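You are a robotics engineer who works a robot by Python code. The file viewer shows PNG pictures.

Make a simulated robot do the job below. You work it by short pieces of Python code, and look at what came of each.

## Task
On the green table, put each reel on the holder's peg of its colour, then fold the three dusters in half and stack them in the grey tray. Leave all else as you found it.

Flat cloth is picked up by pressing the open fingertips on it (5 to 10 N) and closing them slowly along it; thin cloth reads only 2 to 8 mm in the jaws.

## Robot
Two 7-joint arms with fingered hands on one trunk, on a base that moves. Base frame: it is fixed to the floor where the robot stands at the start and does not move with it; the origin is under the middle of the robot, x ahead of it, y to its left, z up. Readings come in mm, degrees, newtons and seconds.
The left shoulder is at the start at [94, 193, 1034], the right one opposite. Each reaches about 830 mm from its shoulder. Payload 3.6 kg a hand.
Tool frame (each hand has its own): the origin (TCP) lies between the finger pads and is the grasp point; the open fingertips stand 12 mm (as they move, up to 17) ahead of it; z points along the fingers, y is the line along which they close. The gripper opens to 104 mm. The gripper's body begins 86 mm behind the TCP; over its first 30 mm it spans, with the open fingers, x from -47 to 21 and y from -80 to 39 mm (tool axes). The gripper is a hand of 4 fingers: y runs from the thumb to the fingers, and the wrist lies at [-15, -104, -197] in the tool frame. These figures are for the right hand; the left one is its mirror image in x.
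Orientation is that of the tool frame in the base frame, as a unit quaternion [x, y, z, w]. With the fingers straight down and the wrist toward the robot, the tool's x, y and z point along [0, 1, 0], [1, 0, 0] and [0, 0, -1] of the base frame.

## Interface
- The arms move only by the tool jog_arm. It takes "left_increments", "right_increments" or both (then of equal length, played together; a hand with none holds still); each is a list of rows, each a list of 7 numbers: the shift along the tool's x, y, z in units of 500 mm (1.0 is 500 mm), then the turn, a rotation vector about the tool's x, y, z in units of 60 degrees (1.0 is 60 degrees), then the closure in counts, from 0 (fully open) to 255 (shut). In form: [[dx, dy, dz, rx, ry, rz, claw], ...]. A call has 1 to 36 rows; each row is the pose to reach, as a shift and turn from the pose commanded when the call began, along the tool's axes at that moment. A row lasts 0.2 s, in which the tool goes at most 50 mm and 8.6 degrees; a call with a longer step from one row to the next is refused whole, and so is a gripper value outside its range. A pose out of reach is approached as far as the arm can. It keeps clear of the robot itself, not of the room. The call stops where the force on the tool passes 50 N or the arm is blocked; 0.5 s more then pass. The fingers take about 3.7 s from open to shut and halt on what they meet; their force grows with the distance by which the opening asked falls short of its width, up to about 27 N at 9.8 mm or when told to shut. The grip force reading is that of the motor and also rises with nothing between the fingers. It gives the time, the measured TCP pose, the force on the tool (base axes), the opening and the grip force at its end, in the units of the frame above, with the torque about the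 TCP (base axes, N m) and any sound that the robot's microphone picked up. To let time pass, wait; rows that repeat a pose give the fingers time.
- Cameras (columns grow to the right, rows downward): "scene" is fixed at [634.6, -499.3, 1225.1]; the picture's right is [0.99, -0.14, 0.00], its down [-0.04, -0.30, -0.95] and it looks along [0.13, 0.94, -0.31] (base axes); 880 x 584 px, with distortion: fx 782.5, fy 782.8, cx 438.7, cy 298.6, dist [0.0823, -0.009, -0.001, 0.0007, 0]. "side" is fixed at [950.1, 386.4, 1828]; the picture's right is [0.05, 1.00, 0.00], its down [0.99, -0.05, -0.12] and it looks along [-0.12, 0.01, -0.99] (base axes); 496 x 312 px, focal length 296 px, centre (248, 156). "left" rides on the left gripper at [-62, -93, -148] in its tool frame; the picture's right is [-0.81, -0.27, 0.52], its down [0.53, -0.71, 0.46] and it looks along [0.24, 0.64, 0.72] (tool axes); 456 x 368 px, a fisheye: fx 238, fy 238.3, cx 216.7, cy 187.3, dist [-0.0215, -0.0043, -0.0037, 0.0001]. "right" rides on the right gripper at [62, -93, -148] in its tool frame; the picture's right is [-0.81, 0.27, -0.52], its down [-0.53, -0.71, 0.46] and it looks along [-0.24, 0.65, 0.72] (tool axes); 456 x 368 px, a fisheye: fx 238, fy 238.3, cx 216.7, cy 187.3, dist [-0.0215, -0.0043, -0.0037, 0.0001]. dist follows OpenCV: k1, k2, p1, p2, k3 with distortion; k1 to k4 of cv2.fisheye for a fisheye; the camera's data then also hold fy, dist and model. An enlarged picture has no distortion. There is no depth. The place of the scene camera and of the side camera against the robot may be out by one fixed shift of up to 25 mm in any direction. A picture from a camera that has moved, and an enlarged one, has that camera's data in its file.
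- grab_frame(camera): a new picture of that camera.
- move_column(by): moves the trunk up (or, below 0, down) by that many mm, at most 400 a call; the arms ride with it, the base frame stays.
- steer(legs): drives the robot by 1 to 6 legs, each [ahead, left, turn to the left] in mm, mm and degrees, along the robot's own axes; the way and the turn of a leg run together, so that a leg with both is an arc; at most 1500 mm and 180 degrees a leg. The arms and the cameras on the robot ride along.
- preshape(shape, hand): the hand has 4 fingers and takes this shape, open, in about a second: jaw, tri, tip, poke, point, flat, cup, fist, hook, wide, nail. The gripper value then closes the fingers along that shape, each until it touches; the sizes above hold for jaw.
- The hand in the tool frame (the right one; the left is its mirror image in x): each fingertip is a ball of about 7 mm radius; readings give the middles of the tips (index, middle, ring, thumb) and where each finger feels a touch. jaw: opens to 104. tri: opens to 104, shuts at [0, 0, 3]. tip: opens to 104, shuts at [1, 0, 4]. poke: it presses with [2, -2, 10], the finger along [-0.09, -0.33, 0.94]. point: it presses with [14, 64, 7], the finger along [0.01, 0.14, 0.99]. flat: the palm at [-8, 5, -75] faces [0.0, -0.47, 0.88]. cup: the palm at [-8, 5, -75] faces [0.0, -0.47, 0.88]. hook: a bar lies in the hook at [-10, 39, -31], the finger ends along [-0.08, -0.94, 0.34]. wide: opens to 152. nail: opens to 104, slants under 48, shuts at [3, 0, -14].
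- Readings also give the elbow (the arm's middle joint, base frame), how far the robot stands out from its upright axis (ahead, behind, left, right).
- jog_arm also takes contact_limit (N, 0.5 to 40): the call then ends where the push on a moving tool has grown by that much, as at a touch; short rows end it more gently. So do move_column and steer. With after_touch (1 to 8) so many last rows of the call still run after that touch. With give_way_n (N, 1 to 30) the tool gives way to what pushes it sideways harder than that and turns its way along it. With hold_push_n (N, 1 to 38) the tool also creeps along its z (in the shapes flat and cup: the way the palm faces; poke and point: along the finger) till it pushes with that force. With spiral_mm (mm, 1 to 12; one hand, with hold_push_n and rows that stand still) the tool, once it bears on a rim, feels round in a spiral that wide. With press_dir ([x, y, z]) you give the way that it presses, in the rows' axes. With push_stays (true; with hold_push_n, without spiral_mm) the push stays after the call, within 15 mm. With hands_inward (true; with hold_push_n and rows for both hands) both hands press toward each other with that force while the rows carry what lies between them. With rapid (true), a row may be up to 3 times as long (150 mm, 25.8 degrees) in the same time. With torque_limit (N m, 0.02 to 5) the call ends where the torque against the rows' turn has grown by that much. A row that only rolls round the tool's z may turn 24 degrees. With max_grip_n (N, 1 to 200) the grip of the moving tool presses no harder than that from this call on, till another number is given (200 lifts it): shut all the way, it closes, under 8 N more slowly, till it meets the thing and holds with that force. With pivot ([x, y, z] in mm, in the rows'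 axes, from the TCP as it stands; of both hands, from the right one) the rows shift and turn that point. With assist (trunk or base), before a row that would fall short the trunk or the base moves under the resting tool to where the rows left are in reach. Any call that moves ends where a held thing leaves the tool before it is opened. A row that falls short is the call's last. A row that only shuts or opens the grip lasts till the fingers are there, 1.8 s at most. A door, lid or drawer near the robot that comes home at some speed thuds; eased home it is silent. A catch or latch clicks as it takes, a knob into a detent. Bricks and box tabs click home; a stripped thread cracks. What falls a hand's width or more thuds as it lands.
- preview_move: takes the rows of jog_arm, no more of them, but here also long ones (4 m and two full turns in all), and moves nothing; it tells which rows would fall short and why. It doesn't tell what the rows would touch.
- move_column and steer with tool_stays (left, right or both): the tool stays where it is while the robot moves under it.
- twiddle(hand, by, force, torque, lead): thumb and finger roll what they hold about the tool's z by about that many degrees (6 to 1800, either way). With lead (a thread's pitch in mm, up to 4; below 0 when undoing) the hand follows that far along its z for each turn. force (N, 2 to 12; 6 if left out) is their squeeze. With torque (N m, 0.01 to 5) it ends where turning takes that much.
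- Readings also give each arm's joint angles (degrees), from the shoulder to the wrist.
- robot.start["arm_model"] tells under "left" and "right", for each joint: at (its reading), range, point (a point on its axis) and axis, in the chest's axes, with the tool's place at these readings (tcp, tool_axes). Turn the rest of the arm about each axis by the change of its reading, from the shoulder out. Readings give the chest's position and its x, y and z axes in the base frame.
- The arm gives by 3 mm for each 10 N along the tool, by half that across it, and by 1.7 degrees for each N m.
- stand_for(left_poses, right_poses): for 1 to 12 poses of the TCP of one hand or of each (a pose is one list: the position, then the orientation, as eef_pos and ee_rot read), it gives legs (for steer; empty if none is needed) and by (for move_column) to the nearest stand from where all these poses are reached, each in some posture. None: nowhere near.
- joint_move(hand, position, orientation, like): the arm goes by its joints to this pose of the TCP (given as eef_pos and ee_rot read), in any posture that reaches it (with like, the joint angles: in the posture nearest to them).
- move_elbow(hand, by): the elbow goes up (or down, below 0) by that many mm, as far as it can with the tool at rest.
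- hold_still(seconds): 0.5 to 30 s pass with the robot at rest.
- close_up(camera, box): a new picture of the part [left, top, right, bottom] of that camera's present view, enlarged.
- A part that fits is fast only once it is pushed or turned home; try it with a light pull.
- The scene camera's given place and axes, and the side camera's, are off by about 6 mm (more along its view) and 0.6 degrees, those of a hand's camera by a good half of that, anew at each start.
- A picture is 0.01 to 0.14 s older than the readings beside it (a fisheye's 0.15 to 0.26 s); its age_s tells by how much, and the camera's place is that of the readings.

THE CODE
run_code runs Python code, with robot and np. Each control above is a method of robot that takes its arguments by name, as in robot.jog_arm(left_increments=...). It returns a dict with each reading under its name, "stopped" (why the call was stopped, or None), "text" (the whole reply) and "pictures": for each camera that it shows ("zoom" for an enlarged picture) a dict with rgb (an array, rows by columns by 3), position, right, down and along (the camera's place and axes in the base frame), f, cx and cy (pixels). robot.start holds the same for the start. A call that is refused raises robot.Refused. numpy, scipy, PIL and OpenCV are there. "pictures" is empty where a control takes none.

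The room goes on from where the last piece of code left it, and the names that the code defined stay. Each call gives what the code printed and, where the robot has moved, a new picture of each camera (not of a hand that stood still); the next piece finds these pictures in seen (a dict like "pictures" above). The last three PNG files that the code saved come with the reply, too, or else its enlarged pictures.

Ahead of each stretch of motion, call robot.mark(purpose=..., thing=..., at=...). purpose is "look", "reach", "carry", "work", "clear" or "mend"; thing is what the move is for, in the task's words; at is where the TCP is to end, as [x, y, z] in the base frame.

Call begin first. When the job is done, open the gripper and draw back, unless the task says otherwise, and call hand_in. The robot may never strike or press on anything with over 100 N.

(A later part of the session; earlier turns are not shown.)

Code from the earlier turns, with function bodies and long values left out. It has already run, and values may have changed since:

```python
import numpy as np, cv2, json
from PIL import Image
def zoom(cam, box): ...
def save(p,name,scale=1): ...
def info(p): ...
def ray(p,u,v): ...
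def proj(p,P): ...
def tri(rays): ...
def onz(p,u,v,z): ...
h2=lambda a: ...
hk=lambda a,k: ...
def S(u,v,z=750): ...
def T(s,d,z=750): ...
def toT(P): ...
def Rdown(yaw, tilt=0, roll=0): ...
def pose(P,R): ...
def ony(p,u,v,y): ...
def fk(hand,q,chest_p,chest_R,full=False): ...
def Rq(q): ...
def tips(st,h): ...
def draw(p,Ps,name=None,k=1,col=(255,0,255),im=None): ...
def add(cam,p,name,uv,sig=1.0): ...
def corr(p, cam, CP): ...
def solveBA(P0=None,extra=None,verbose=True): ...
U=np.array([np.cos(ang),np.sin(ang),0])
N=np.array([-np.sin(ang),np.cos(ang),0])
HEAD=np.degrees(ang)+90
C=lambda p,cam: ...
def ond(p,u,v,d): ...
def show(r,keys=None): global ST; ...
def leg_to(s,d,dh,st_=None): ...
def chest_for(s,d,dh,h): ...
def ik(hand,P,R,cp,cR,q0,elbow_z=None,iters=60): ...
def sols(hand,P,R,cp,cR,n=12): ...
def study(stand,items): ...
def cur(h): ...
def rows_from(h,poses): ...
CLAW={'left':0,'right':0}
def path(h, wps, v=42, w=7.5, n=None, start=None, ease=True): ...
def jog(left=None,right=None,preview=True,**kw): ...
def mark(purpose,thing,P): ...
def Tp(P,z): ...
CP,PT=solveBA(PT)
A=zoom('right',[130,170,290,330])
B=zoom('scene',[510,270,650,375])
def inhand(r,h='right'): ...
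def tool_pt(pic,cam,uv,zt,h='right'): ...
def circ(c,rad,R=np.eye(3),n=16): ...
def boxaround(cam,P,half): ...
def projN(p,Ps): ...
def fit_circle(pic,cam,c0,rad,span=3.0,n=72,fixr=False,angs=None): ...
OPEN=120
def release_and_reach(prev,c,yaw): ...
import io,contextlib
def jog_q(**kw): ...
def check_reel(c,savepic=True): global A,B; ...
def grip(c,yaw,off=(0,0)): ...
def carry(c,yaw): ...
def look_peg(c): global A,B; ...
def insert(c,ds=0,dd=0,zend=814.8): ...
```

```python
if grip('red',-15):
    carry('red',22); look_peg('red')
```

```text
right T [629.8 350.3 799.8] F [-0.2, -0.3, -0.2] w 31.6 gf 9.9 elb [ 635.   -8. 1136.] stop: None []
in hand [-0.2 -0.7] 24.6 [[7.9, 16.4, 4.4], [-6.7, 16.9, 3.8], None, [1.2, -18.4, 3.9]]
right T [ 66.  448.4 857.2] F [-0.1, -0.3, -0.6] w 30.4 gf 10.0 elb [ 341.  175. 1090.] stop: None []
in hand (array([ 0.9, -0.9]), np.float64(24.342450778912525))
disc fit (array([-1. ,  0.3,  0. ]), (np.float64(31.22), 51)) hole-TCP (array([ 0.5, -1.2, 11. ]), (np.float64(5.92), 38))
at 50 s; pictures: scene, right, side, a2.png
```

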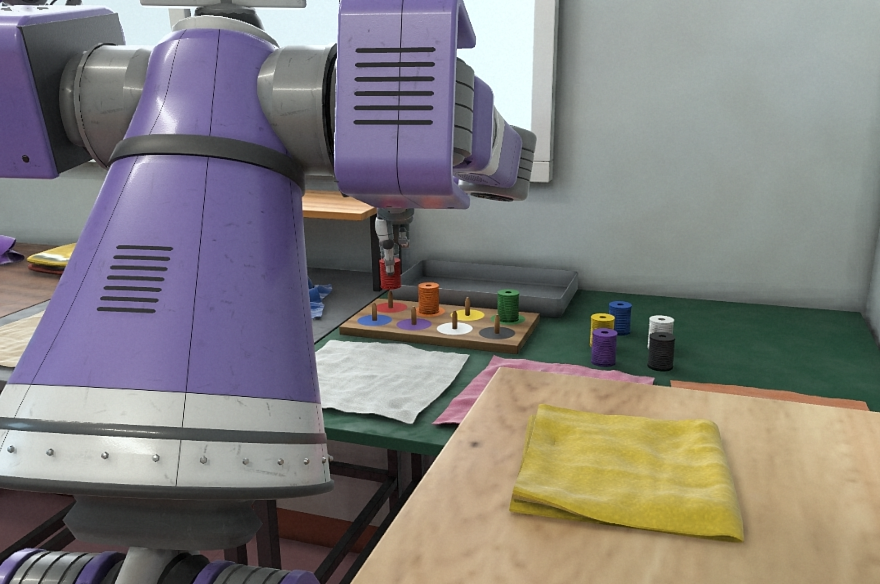

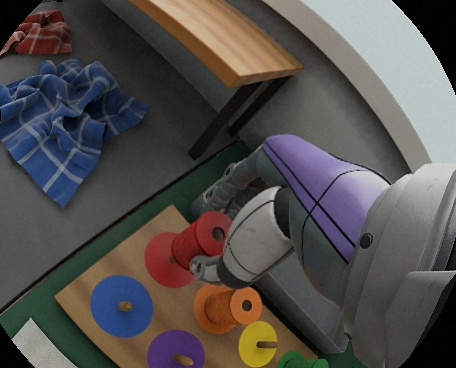

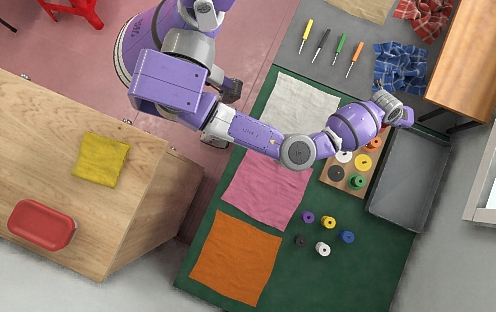

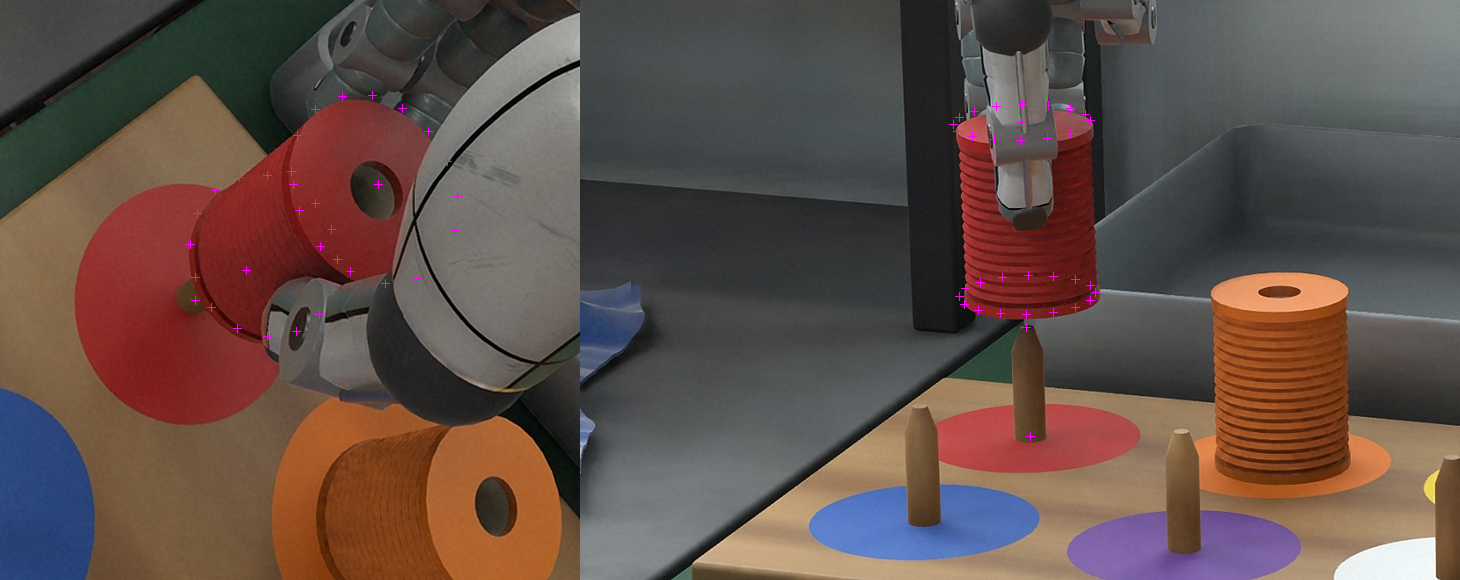

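```python
if insert('red',-1.2,1.2):
    release_and_reach('red','blue',18); check_reel('blue')
```

```text
right T [ 66.  447.7 815.8] F [0.0, 0.0, 1.7] w 30.1 gf 10.4 elb [ 331.  167. 1070.] stop: None []
hole-TCP after (array([ 0.6, -1.2, 11. ]), (np.float64(5.95), 38))
right T [ 66.  447.4 814.8] F [-0.1, -0.1, -0.2] w 54.9 gf 0.1 elb [ 330.  168. 1070.] stop: None []
right T [479.9 480.7 834. ] F [-0.2, 0.0, 0.0] w 54.9 gf 0.0 elb [ 544.  104. 1094.] stop: None []
hole fit (array([-0. , -0.7,  0. ]), (np.float64(5.75), 34)) rim fit (array([ 0.1, -0.6,  0. ]), (np.float64(18.83), 57))
at 57 s; pictures: scene, right, side, a1.png
```

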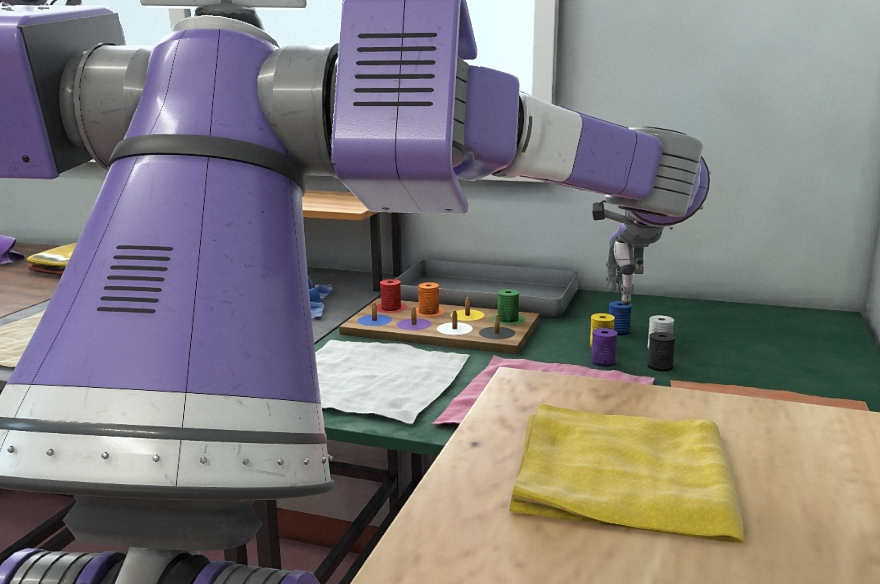

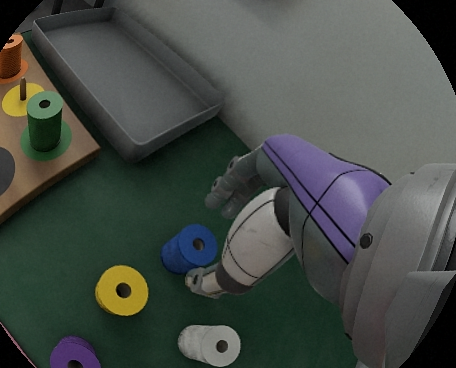

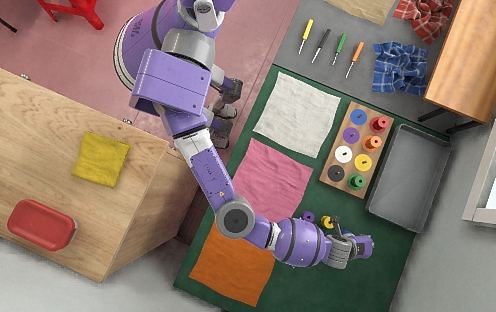

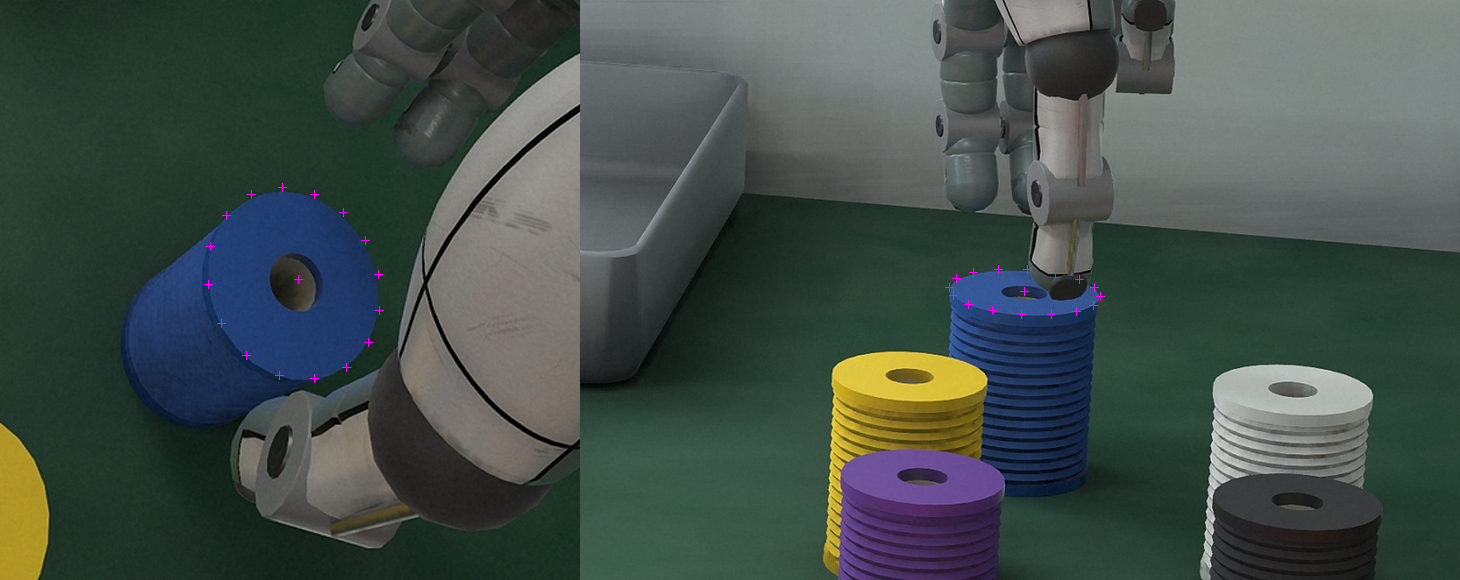

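```python
if grip('blue',18):
    carry('blue',32); f,h=look_peg('blue')
```

```text
right T [479.7 482.2 799.8] F [-0.1, -0.2, -0.3] w 30.7 gf 10.2 elb [ 529.  109. 1077.] stop: None []
in hand [ 2.4 -0.7] 23.4 [[6.3, 16.7, 3.9], [-6.2, 16.9, 3.4], None, [0.5, -19.1, 2.1]]
right T [ 66.3 371.1 857.8] F [-0.4, -0.3, -0.4] w 29.4 gf 10.2 elb [ 396.  168. 1079.] stop: None []
in hand (array([ 2.5, -1.2]), np.float64(23.94096907465419))
disc fit (array([-1.2, -1. ,  0. ]), (np.float64(30.94), 49)) hole-TCP (array([ 0.9, -1. , 11. ]), (np.float64(6.0), 39))
at 63 s; pictures: scene, right, side, a2.png
```

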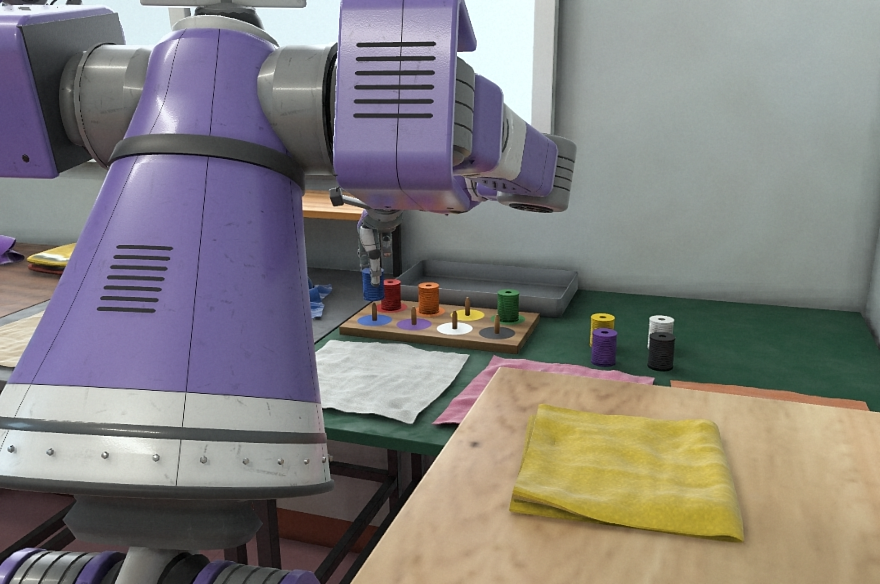

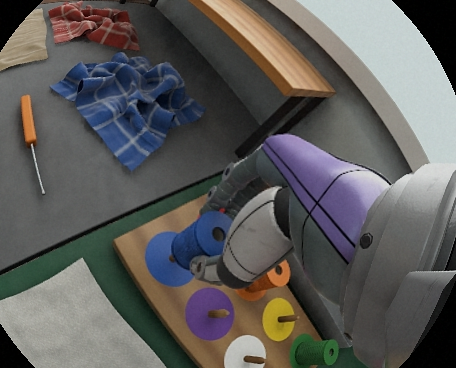

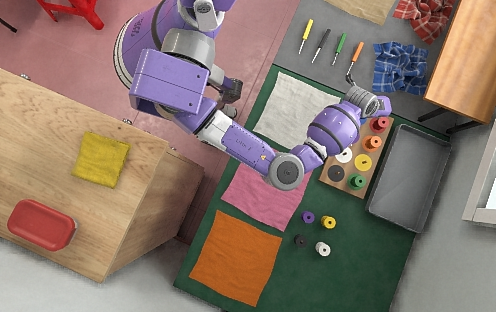

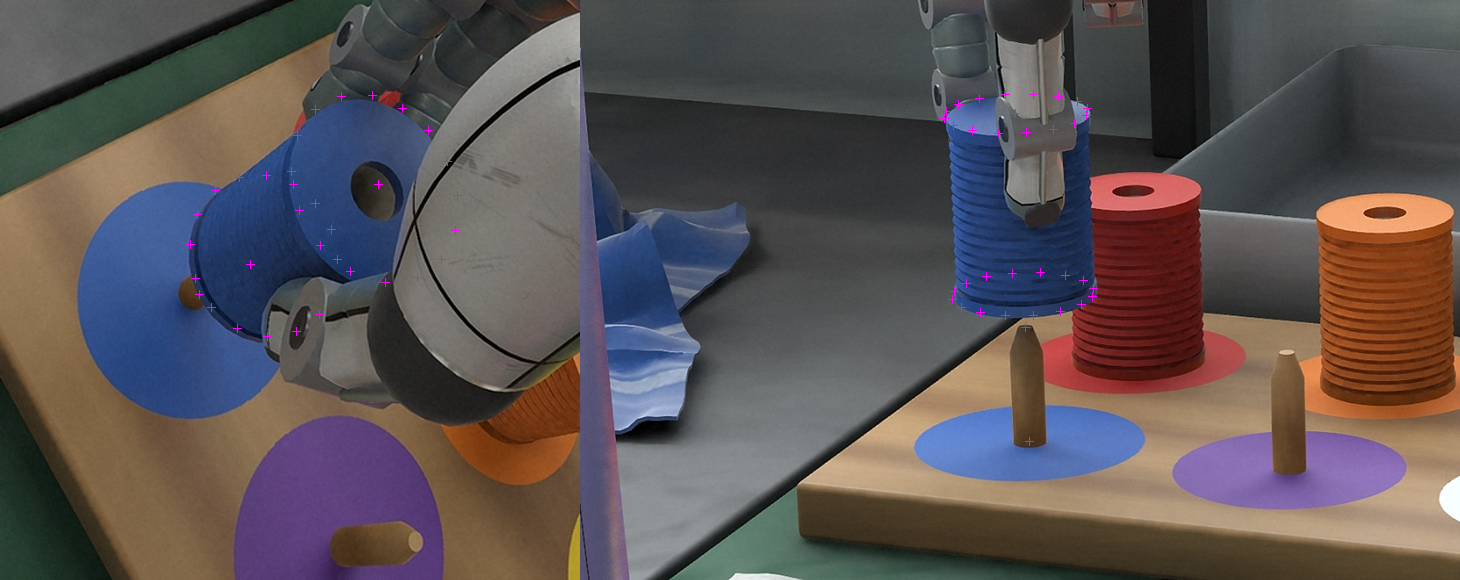

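```python
if insert('blue',-.9,.3):
    release_and_reach('blue','purple',-22); check_reel('purple')
```

```text
right T [ 65.9 371.5 815.2] F [0.1, 2.1, 1.2] w 29.4 gf 10.2 elb [ 388.  162. 1062.] stop: None []
hole-TCP after (array([ 0.6, -1. , 11. ]), (np.float64(5.98), 39))
right T [ 66.1 371.  814.5] F [0.0, 0.0, 0.2] w 54.6 gf 0.0 elb [ 388.  162. 1061.] stop: None []
right T [473.4 333.7 835. ] F [-0.3, -0.3, -0.2] w 54.9 gf 0.1 elb [ 622.   16. 1121.] stop: None []
hole fit (array([-0.1,  0.2,  0. ]), (np.float64(5.57), 33)) rim fit (array([0.2, 0.2, 0. ]), (np.float64(18.86), 47))
at 70 s; pictures: scene, right, side, a1.png
```

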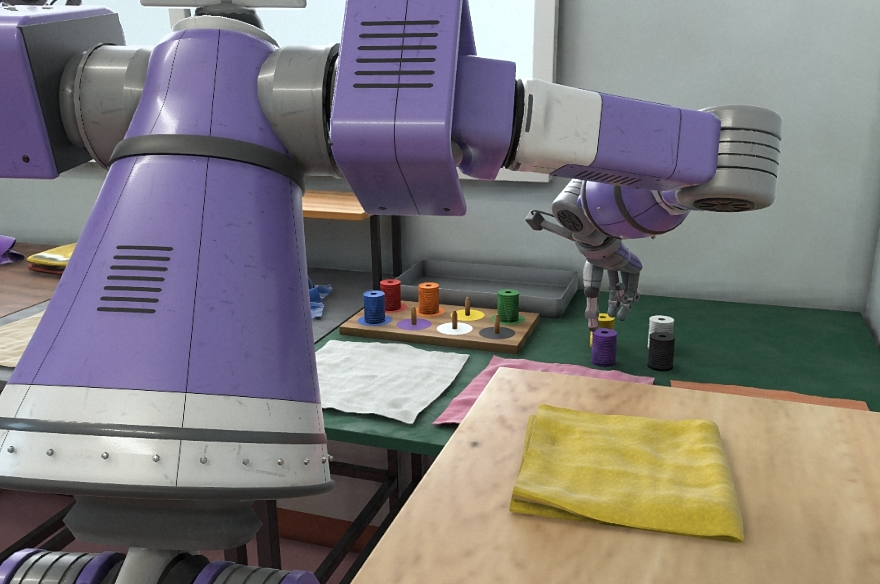

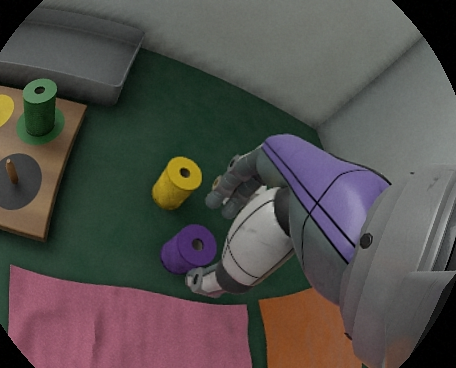

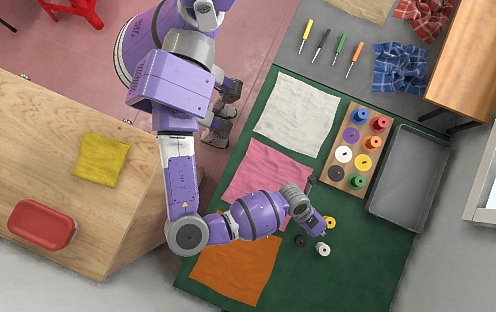

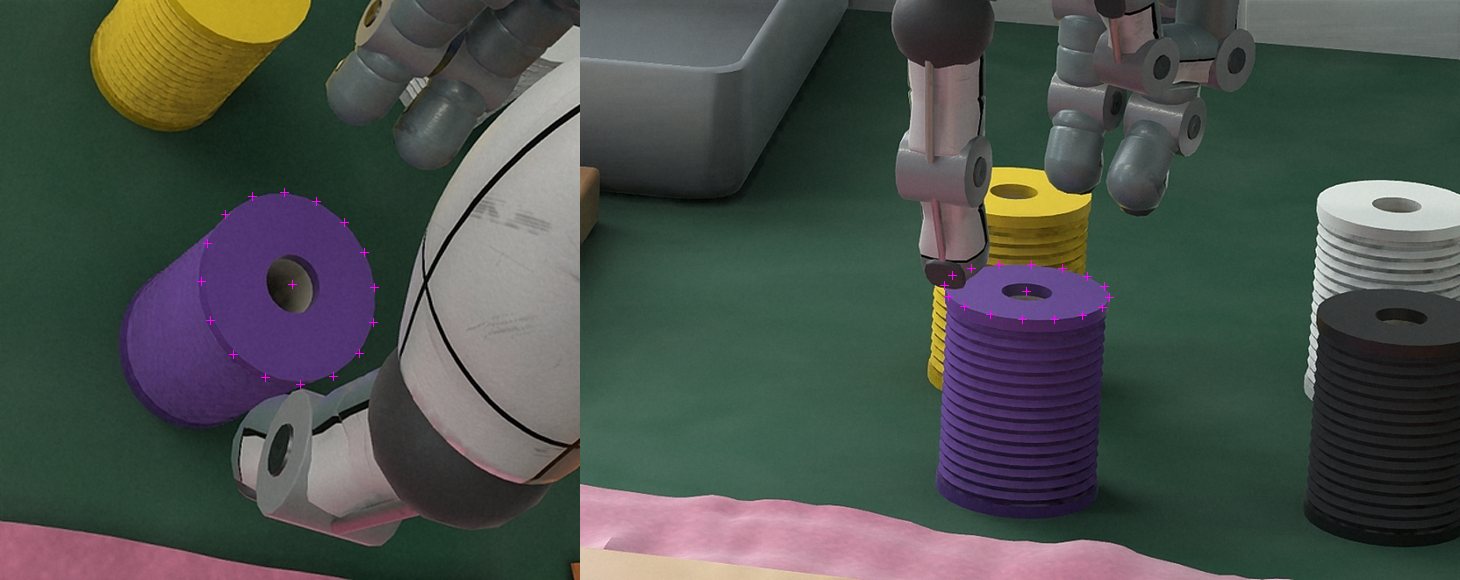

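```python
if grip('purple',-22):
    carry('purple',28); f,h=look_peg('purple')
```

```text
right T [473.5 333.8 800.3] F [-0.4, -0.2, 0.4] w 31.9 gf 10.5 elb [ 614.   24. 1110.] stop: None []
in hand [1.1 0.3] 23.6 [[7.5, 18.7, 4.3], [-5.6, 18.2, 3.6], None, [0.0, -18.3, 2.3]]
right T [140.9 371.1 857. ] F [-0.3, -0.3, -0.6] w 31.9 gf 10.4 elb [ 459.  151. 1081.] stop: None []
in hand (array([1.1, 0.3]), np.float64(23.590948597143395))
disc fit (array([-0.5, -0.9,  0. ]), (np.float64(30.98), 49)) hole-TCP (array([-1.4, -0.7, 11. ]), (np.float64(5.85), 39))
at 76 s; pictures: scene, right, side, a2.png
```

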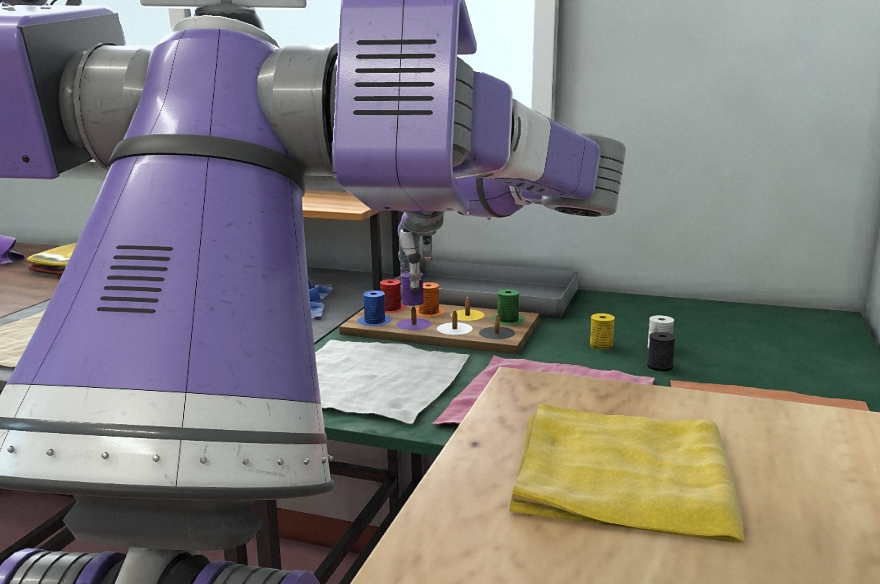

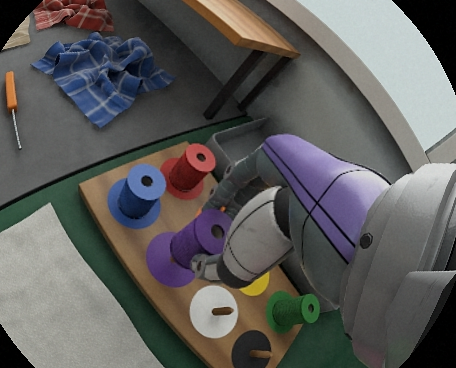

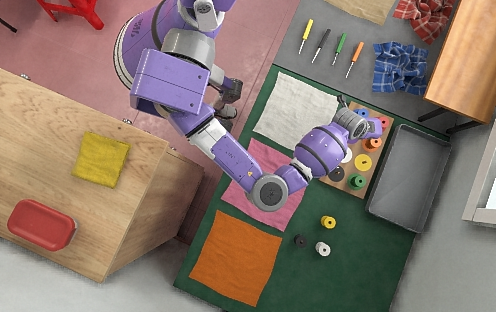

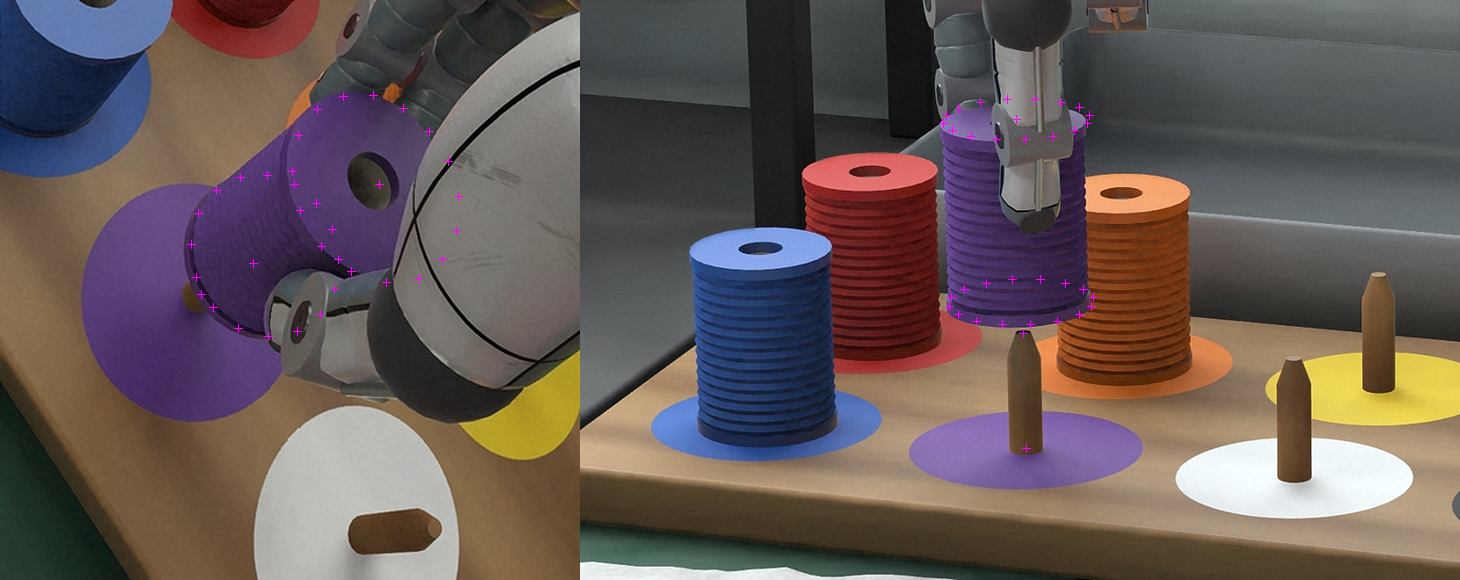

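```python
if insert('purple',.9,1.0):
    release_and_reach('purple','yellow',10); check_reel('yellow')
```

```text
right T [142.1 372.5 816.1] F [0.0, -0.8, 2.2] w 31.9 gf 9.7 elb [ 452.  146. 1061.] stop: None []
hole-TCP after (array([-1.4, -0.6, 11. ]), (np.float64(5.82), 39))
right T [142.5 372.5 814.8] F [-0.4, -0.3, -0.5] w 53.3 gf 0.0 elb [ 452.  146. 1061.] stop: None []
right T [459.9 407.  835.3] F [0.0, -0.3, -0.2] w 53.9 gf 0.0 elb [ 599.   51. 1117.] stop: None []
hole fit (array([-0.3,  0.1,  0. ]), (np.float64(5.9), 48)) rim fit (array([-0.3,  0.1,  0. ]), (np.float64(18.95), 56))
at 82 s; pictures: scene, right, side, a1.png
```

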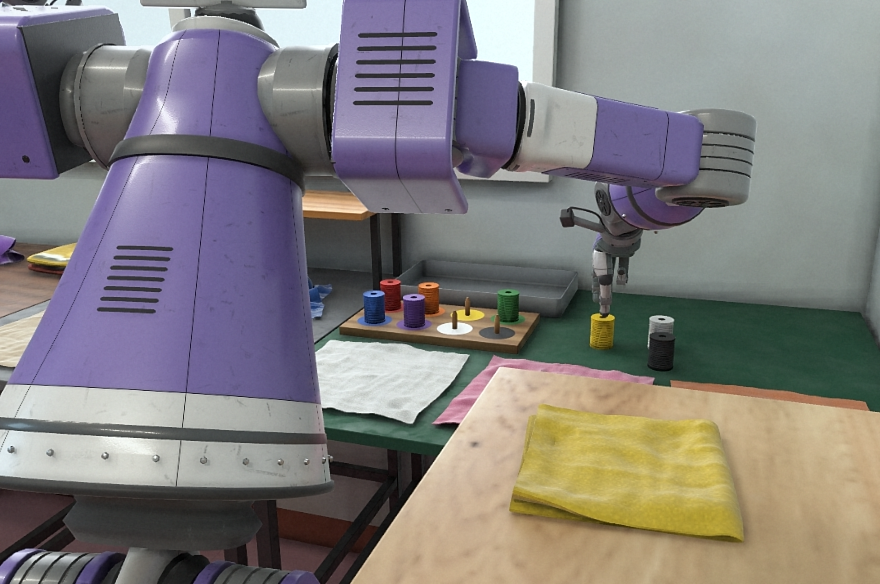

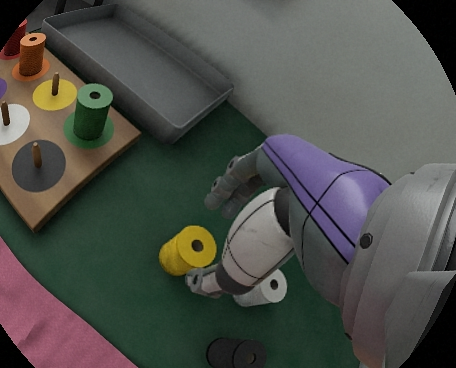

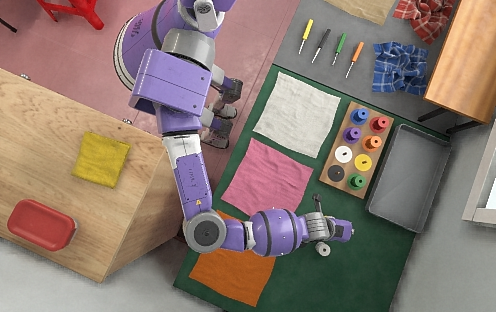

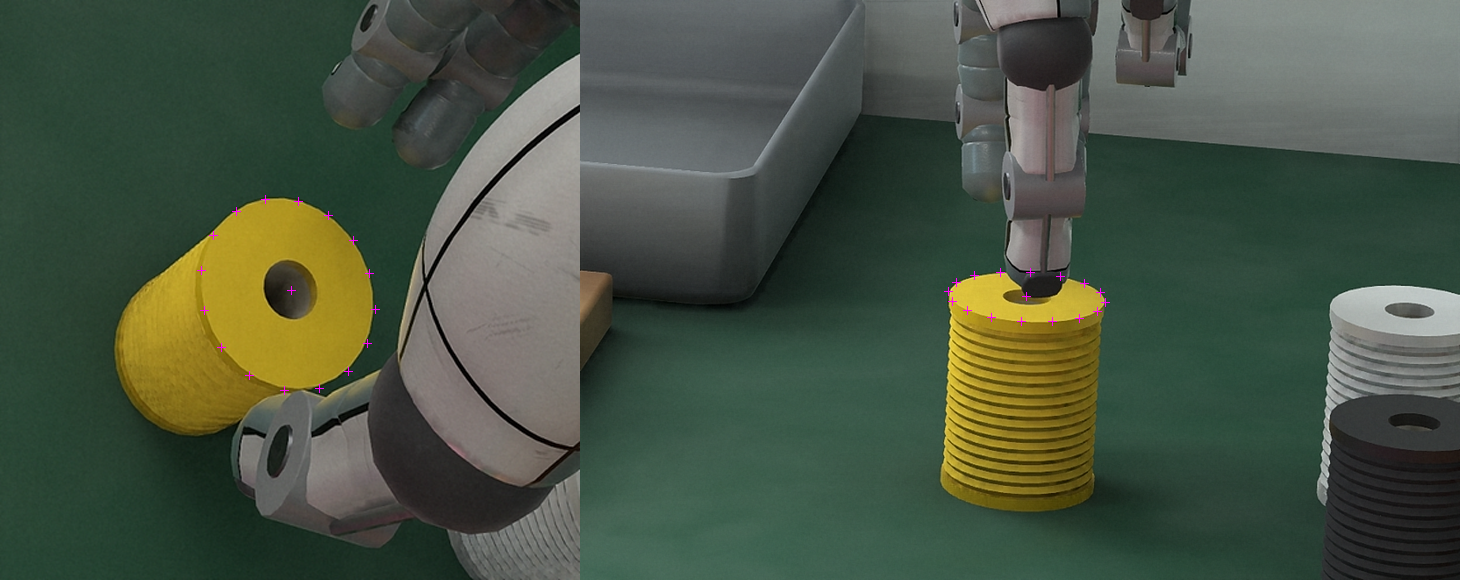

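```python
if grip('yellow',10):
    carry('yellow',20); f,h=look_peg('yellow')
```

```text
right T [460.7 405.4 799.5] F [-0.2, -0.3, 0.0] w 31.3 gf 10.6 elb [ 593.   54. 1103.] stop: None []
in hand [-0.2 -0.3] 23.5 [[6.9, 17.5, 3.5], [-7.0, 16.8, 3.4], None, [-0.2, -19.1, 2.9]]
right T [216.2 447.4 856.9] F [0.0, -0.4, -0.4] w 29.8 gf 9.7 elb [ 468.  151. 1093.] stop: None []
in hand (array([ 0.5, -0.4]), np.float64(23.40803906229937))
disc fit (array([-0.1,  0.8,  0. ]), (np.float64(31.0), 49)) hole-TCP (array([ 1.1, -0.5, 11. ]), (np.float64(5.99), 43))
at 87 s; pictures: scene, right, side, a2.png
```

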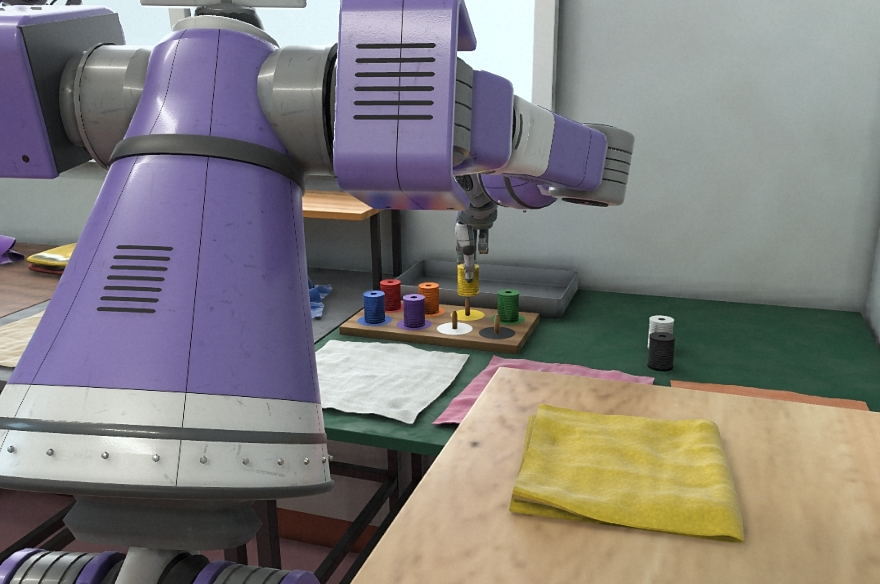

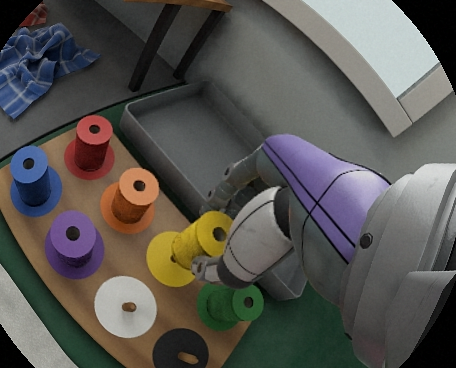

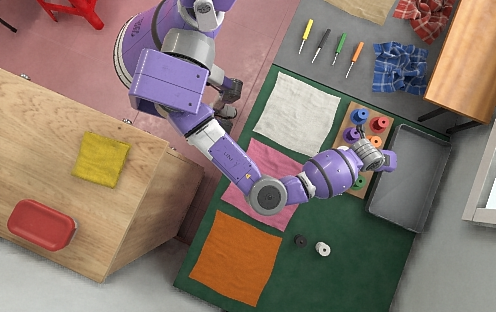

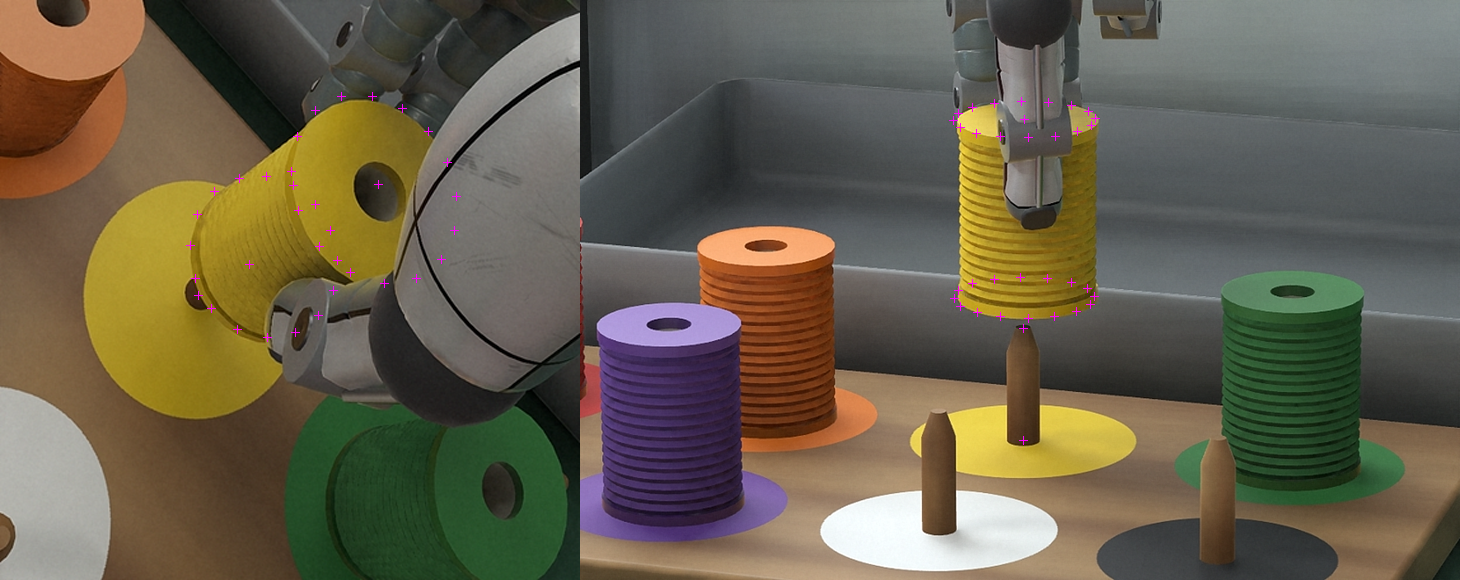

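```python
if insert('yellow',-1.2,1.0):
    release_and_reach('yellow','white',-18); check_reel('white')
```

```text
right T [214.9 447.2 815.3] F [-0.3, -0.4, -0.1] w 29.8 gf 9.9 elb [ 459.  148. 1073.] stop: None []
hole-TCP after (array([ 1.3, -0.9, 11. ]), (np.float64(6.01), 43))
right T [215.1 447.1 815.4] F [-0.2, -0.4, -0.1] w 54.6 gf 0.0 elb [ 459.  148. 1073.] stop: None []
right T [551.9 423.6 835.9] F [-0.3, -0.4, -0.1] w 54.9 gf 0.1 elb [ 599.   51. 1116.] stop: None []
hole fit (array([ 0.3, -0.5,  0. ]), (np.float64(5.89), 48)) rim fit (array([ 0.3, -0.5,  0. ]), (np.float64(18.94), 57))
at 93 s; pictures: scene, right, side, a1.png
```

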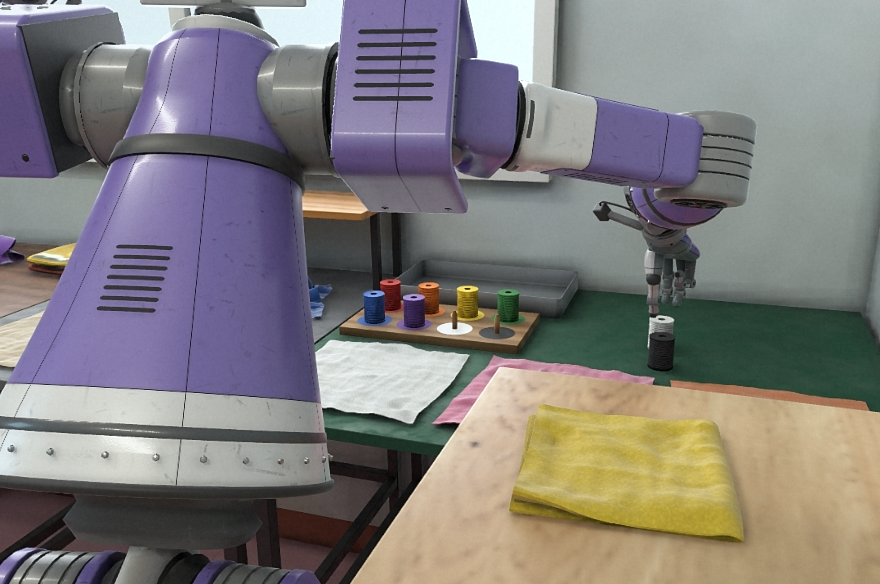

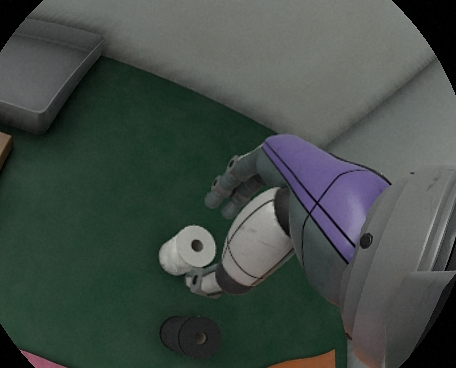

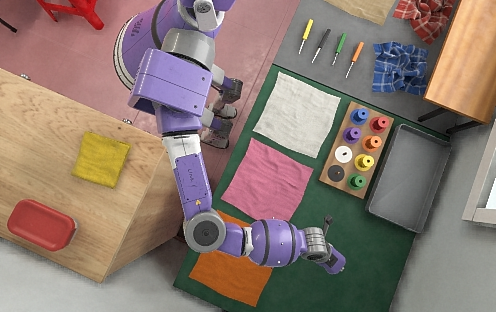

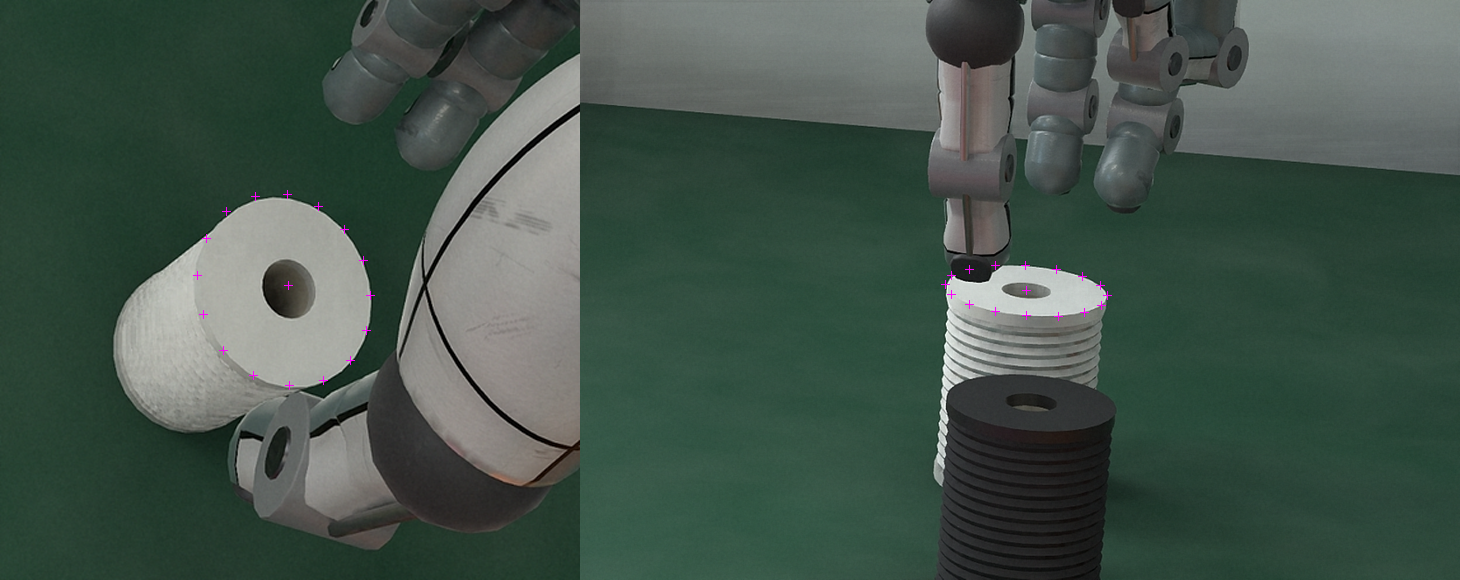

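```python
if grip('white',-18):
    carry('white',27); f,h=look_peg('white')
```

```text
right T [551.1 423.9 800.5] F [-0.1, -0.3, 0.1] w 31.9 gf 9.7 elb [ 591.   56. 1101.] stop: None []
in hand [-1.4 -1.1] 23.3 [[5.0, 17.2, 3.9], [-5.9, 16.8, 4.3], None, [-0.8, -18.8, 3.1]]
right T [215.2 371.4 855.7] F [0.2, -0.3, -0.4] w 30.7 gf 10.2 elb [ 514.  125. 1091.] stop: None []
in hand (array([-1.4, -1.1]), np.float64(23.254563361156166))
disc fit (array([-1.3, -0.1,  0. ]), (np.float64(30.96), 49)) hole-TCP (array([ 0.5, -1.5, 11. ]), (np.float64(5.97), 44))
at 99 s; pictures: scene, right, side, a2.png
```

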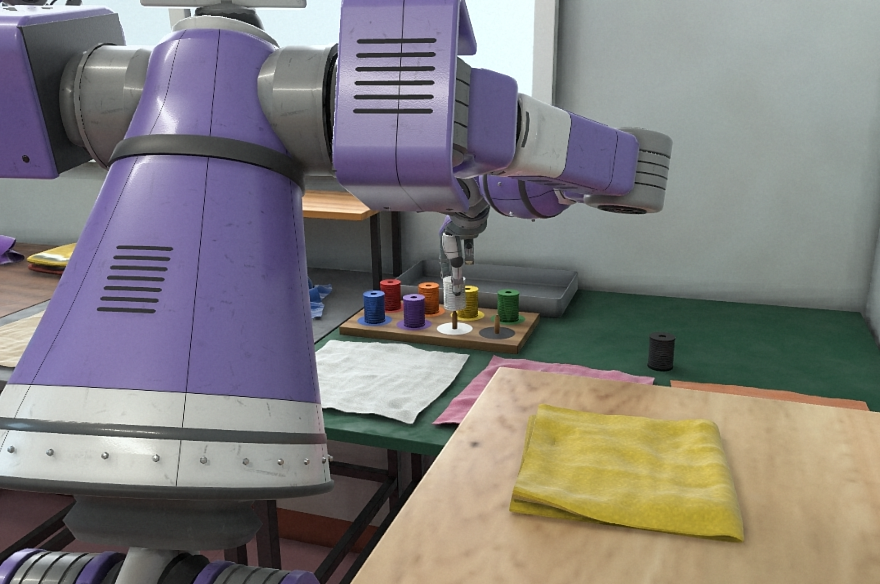

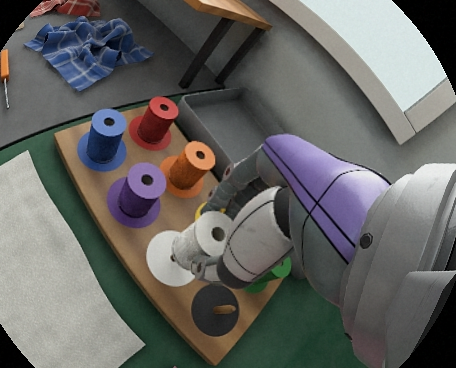

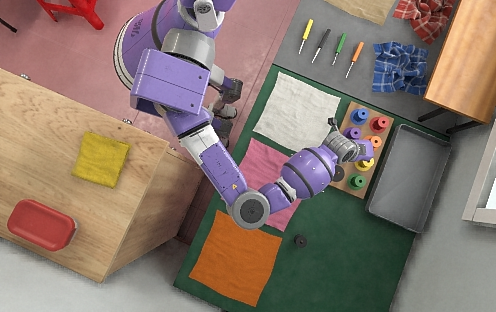

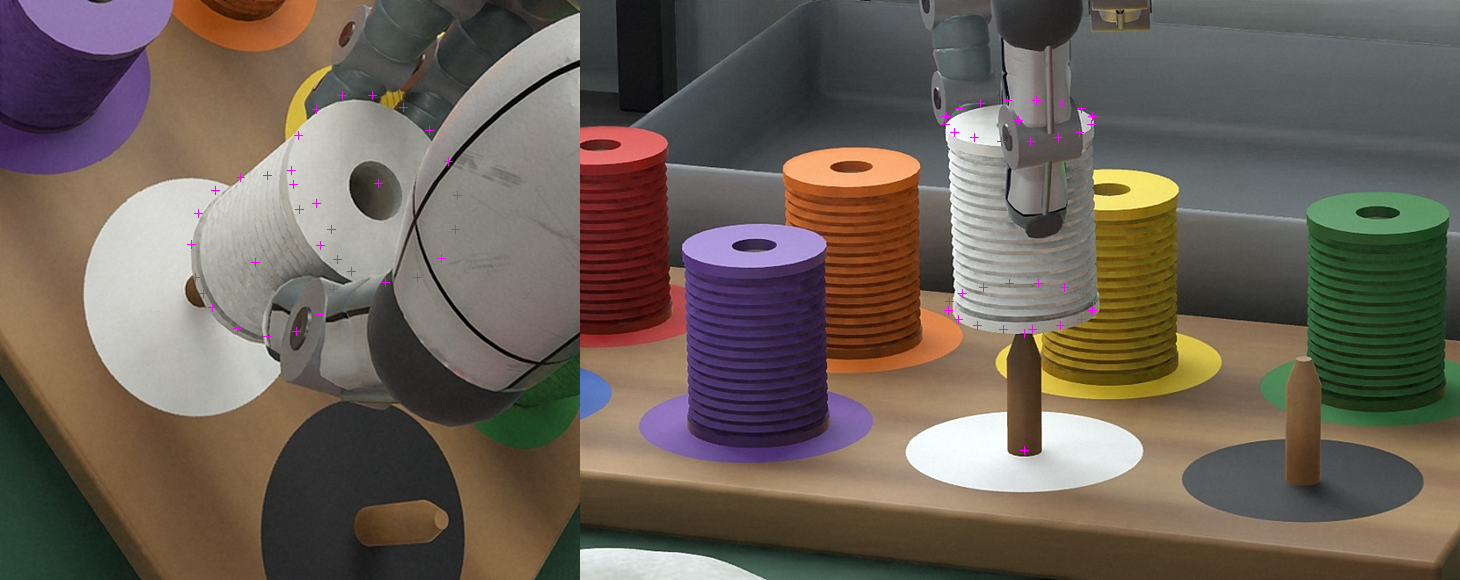

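```python
if insert('white',-1.4,1.4):
    release_and_reach('white','black',-5); check_reel('black')
```

```text
right T [215.5 373.3 815.9] F [-0.2, -0.1, 1.8] w 30.1 gf 10.2 elb [ 508.  122. 1072.] stop: None []
hole-TCP after (array([ 0.6, -1.1, 11. ]), (np.float64(5.93), 43))
right T [215.6 373.2 814.9] F [-0.1, 0.0, -0.3] w 54.2 gf 0.0 elb [ 508.  122. 1072.] stop: None []
right T [558.  342.8 837.3] F [-0.3, -0.2, -0.2] w 54.2 gf 0.1 elb [ 640.  -18. 1145.] stop: None []
hole fit (array([-1.1, -0.3,  0. ]), (np.float64(5.61), 27)) rim fit (array([-0.4,  0.1,  0. ]), (np.float64(19.6), 44))
at 105 s; pictures: scene, right, side, a1.png
```

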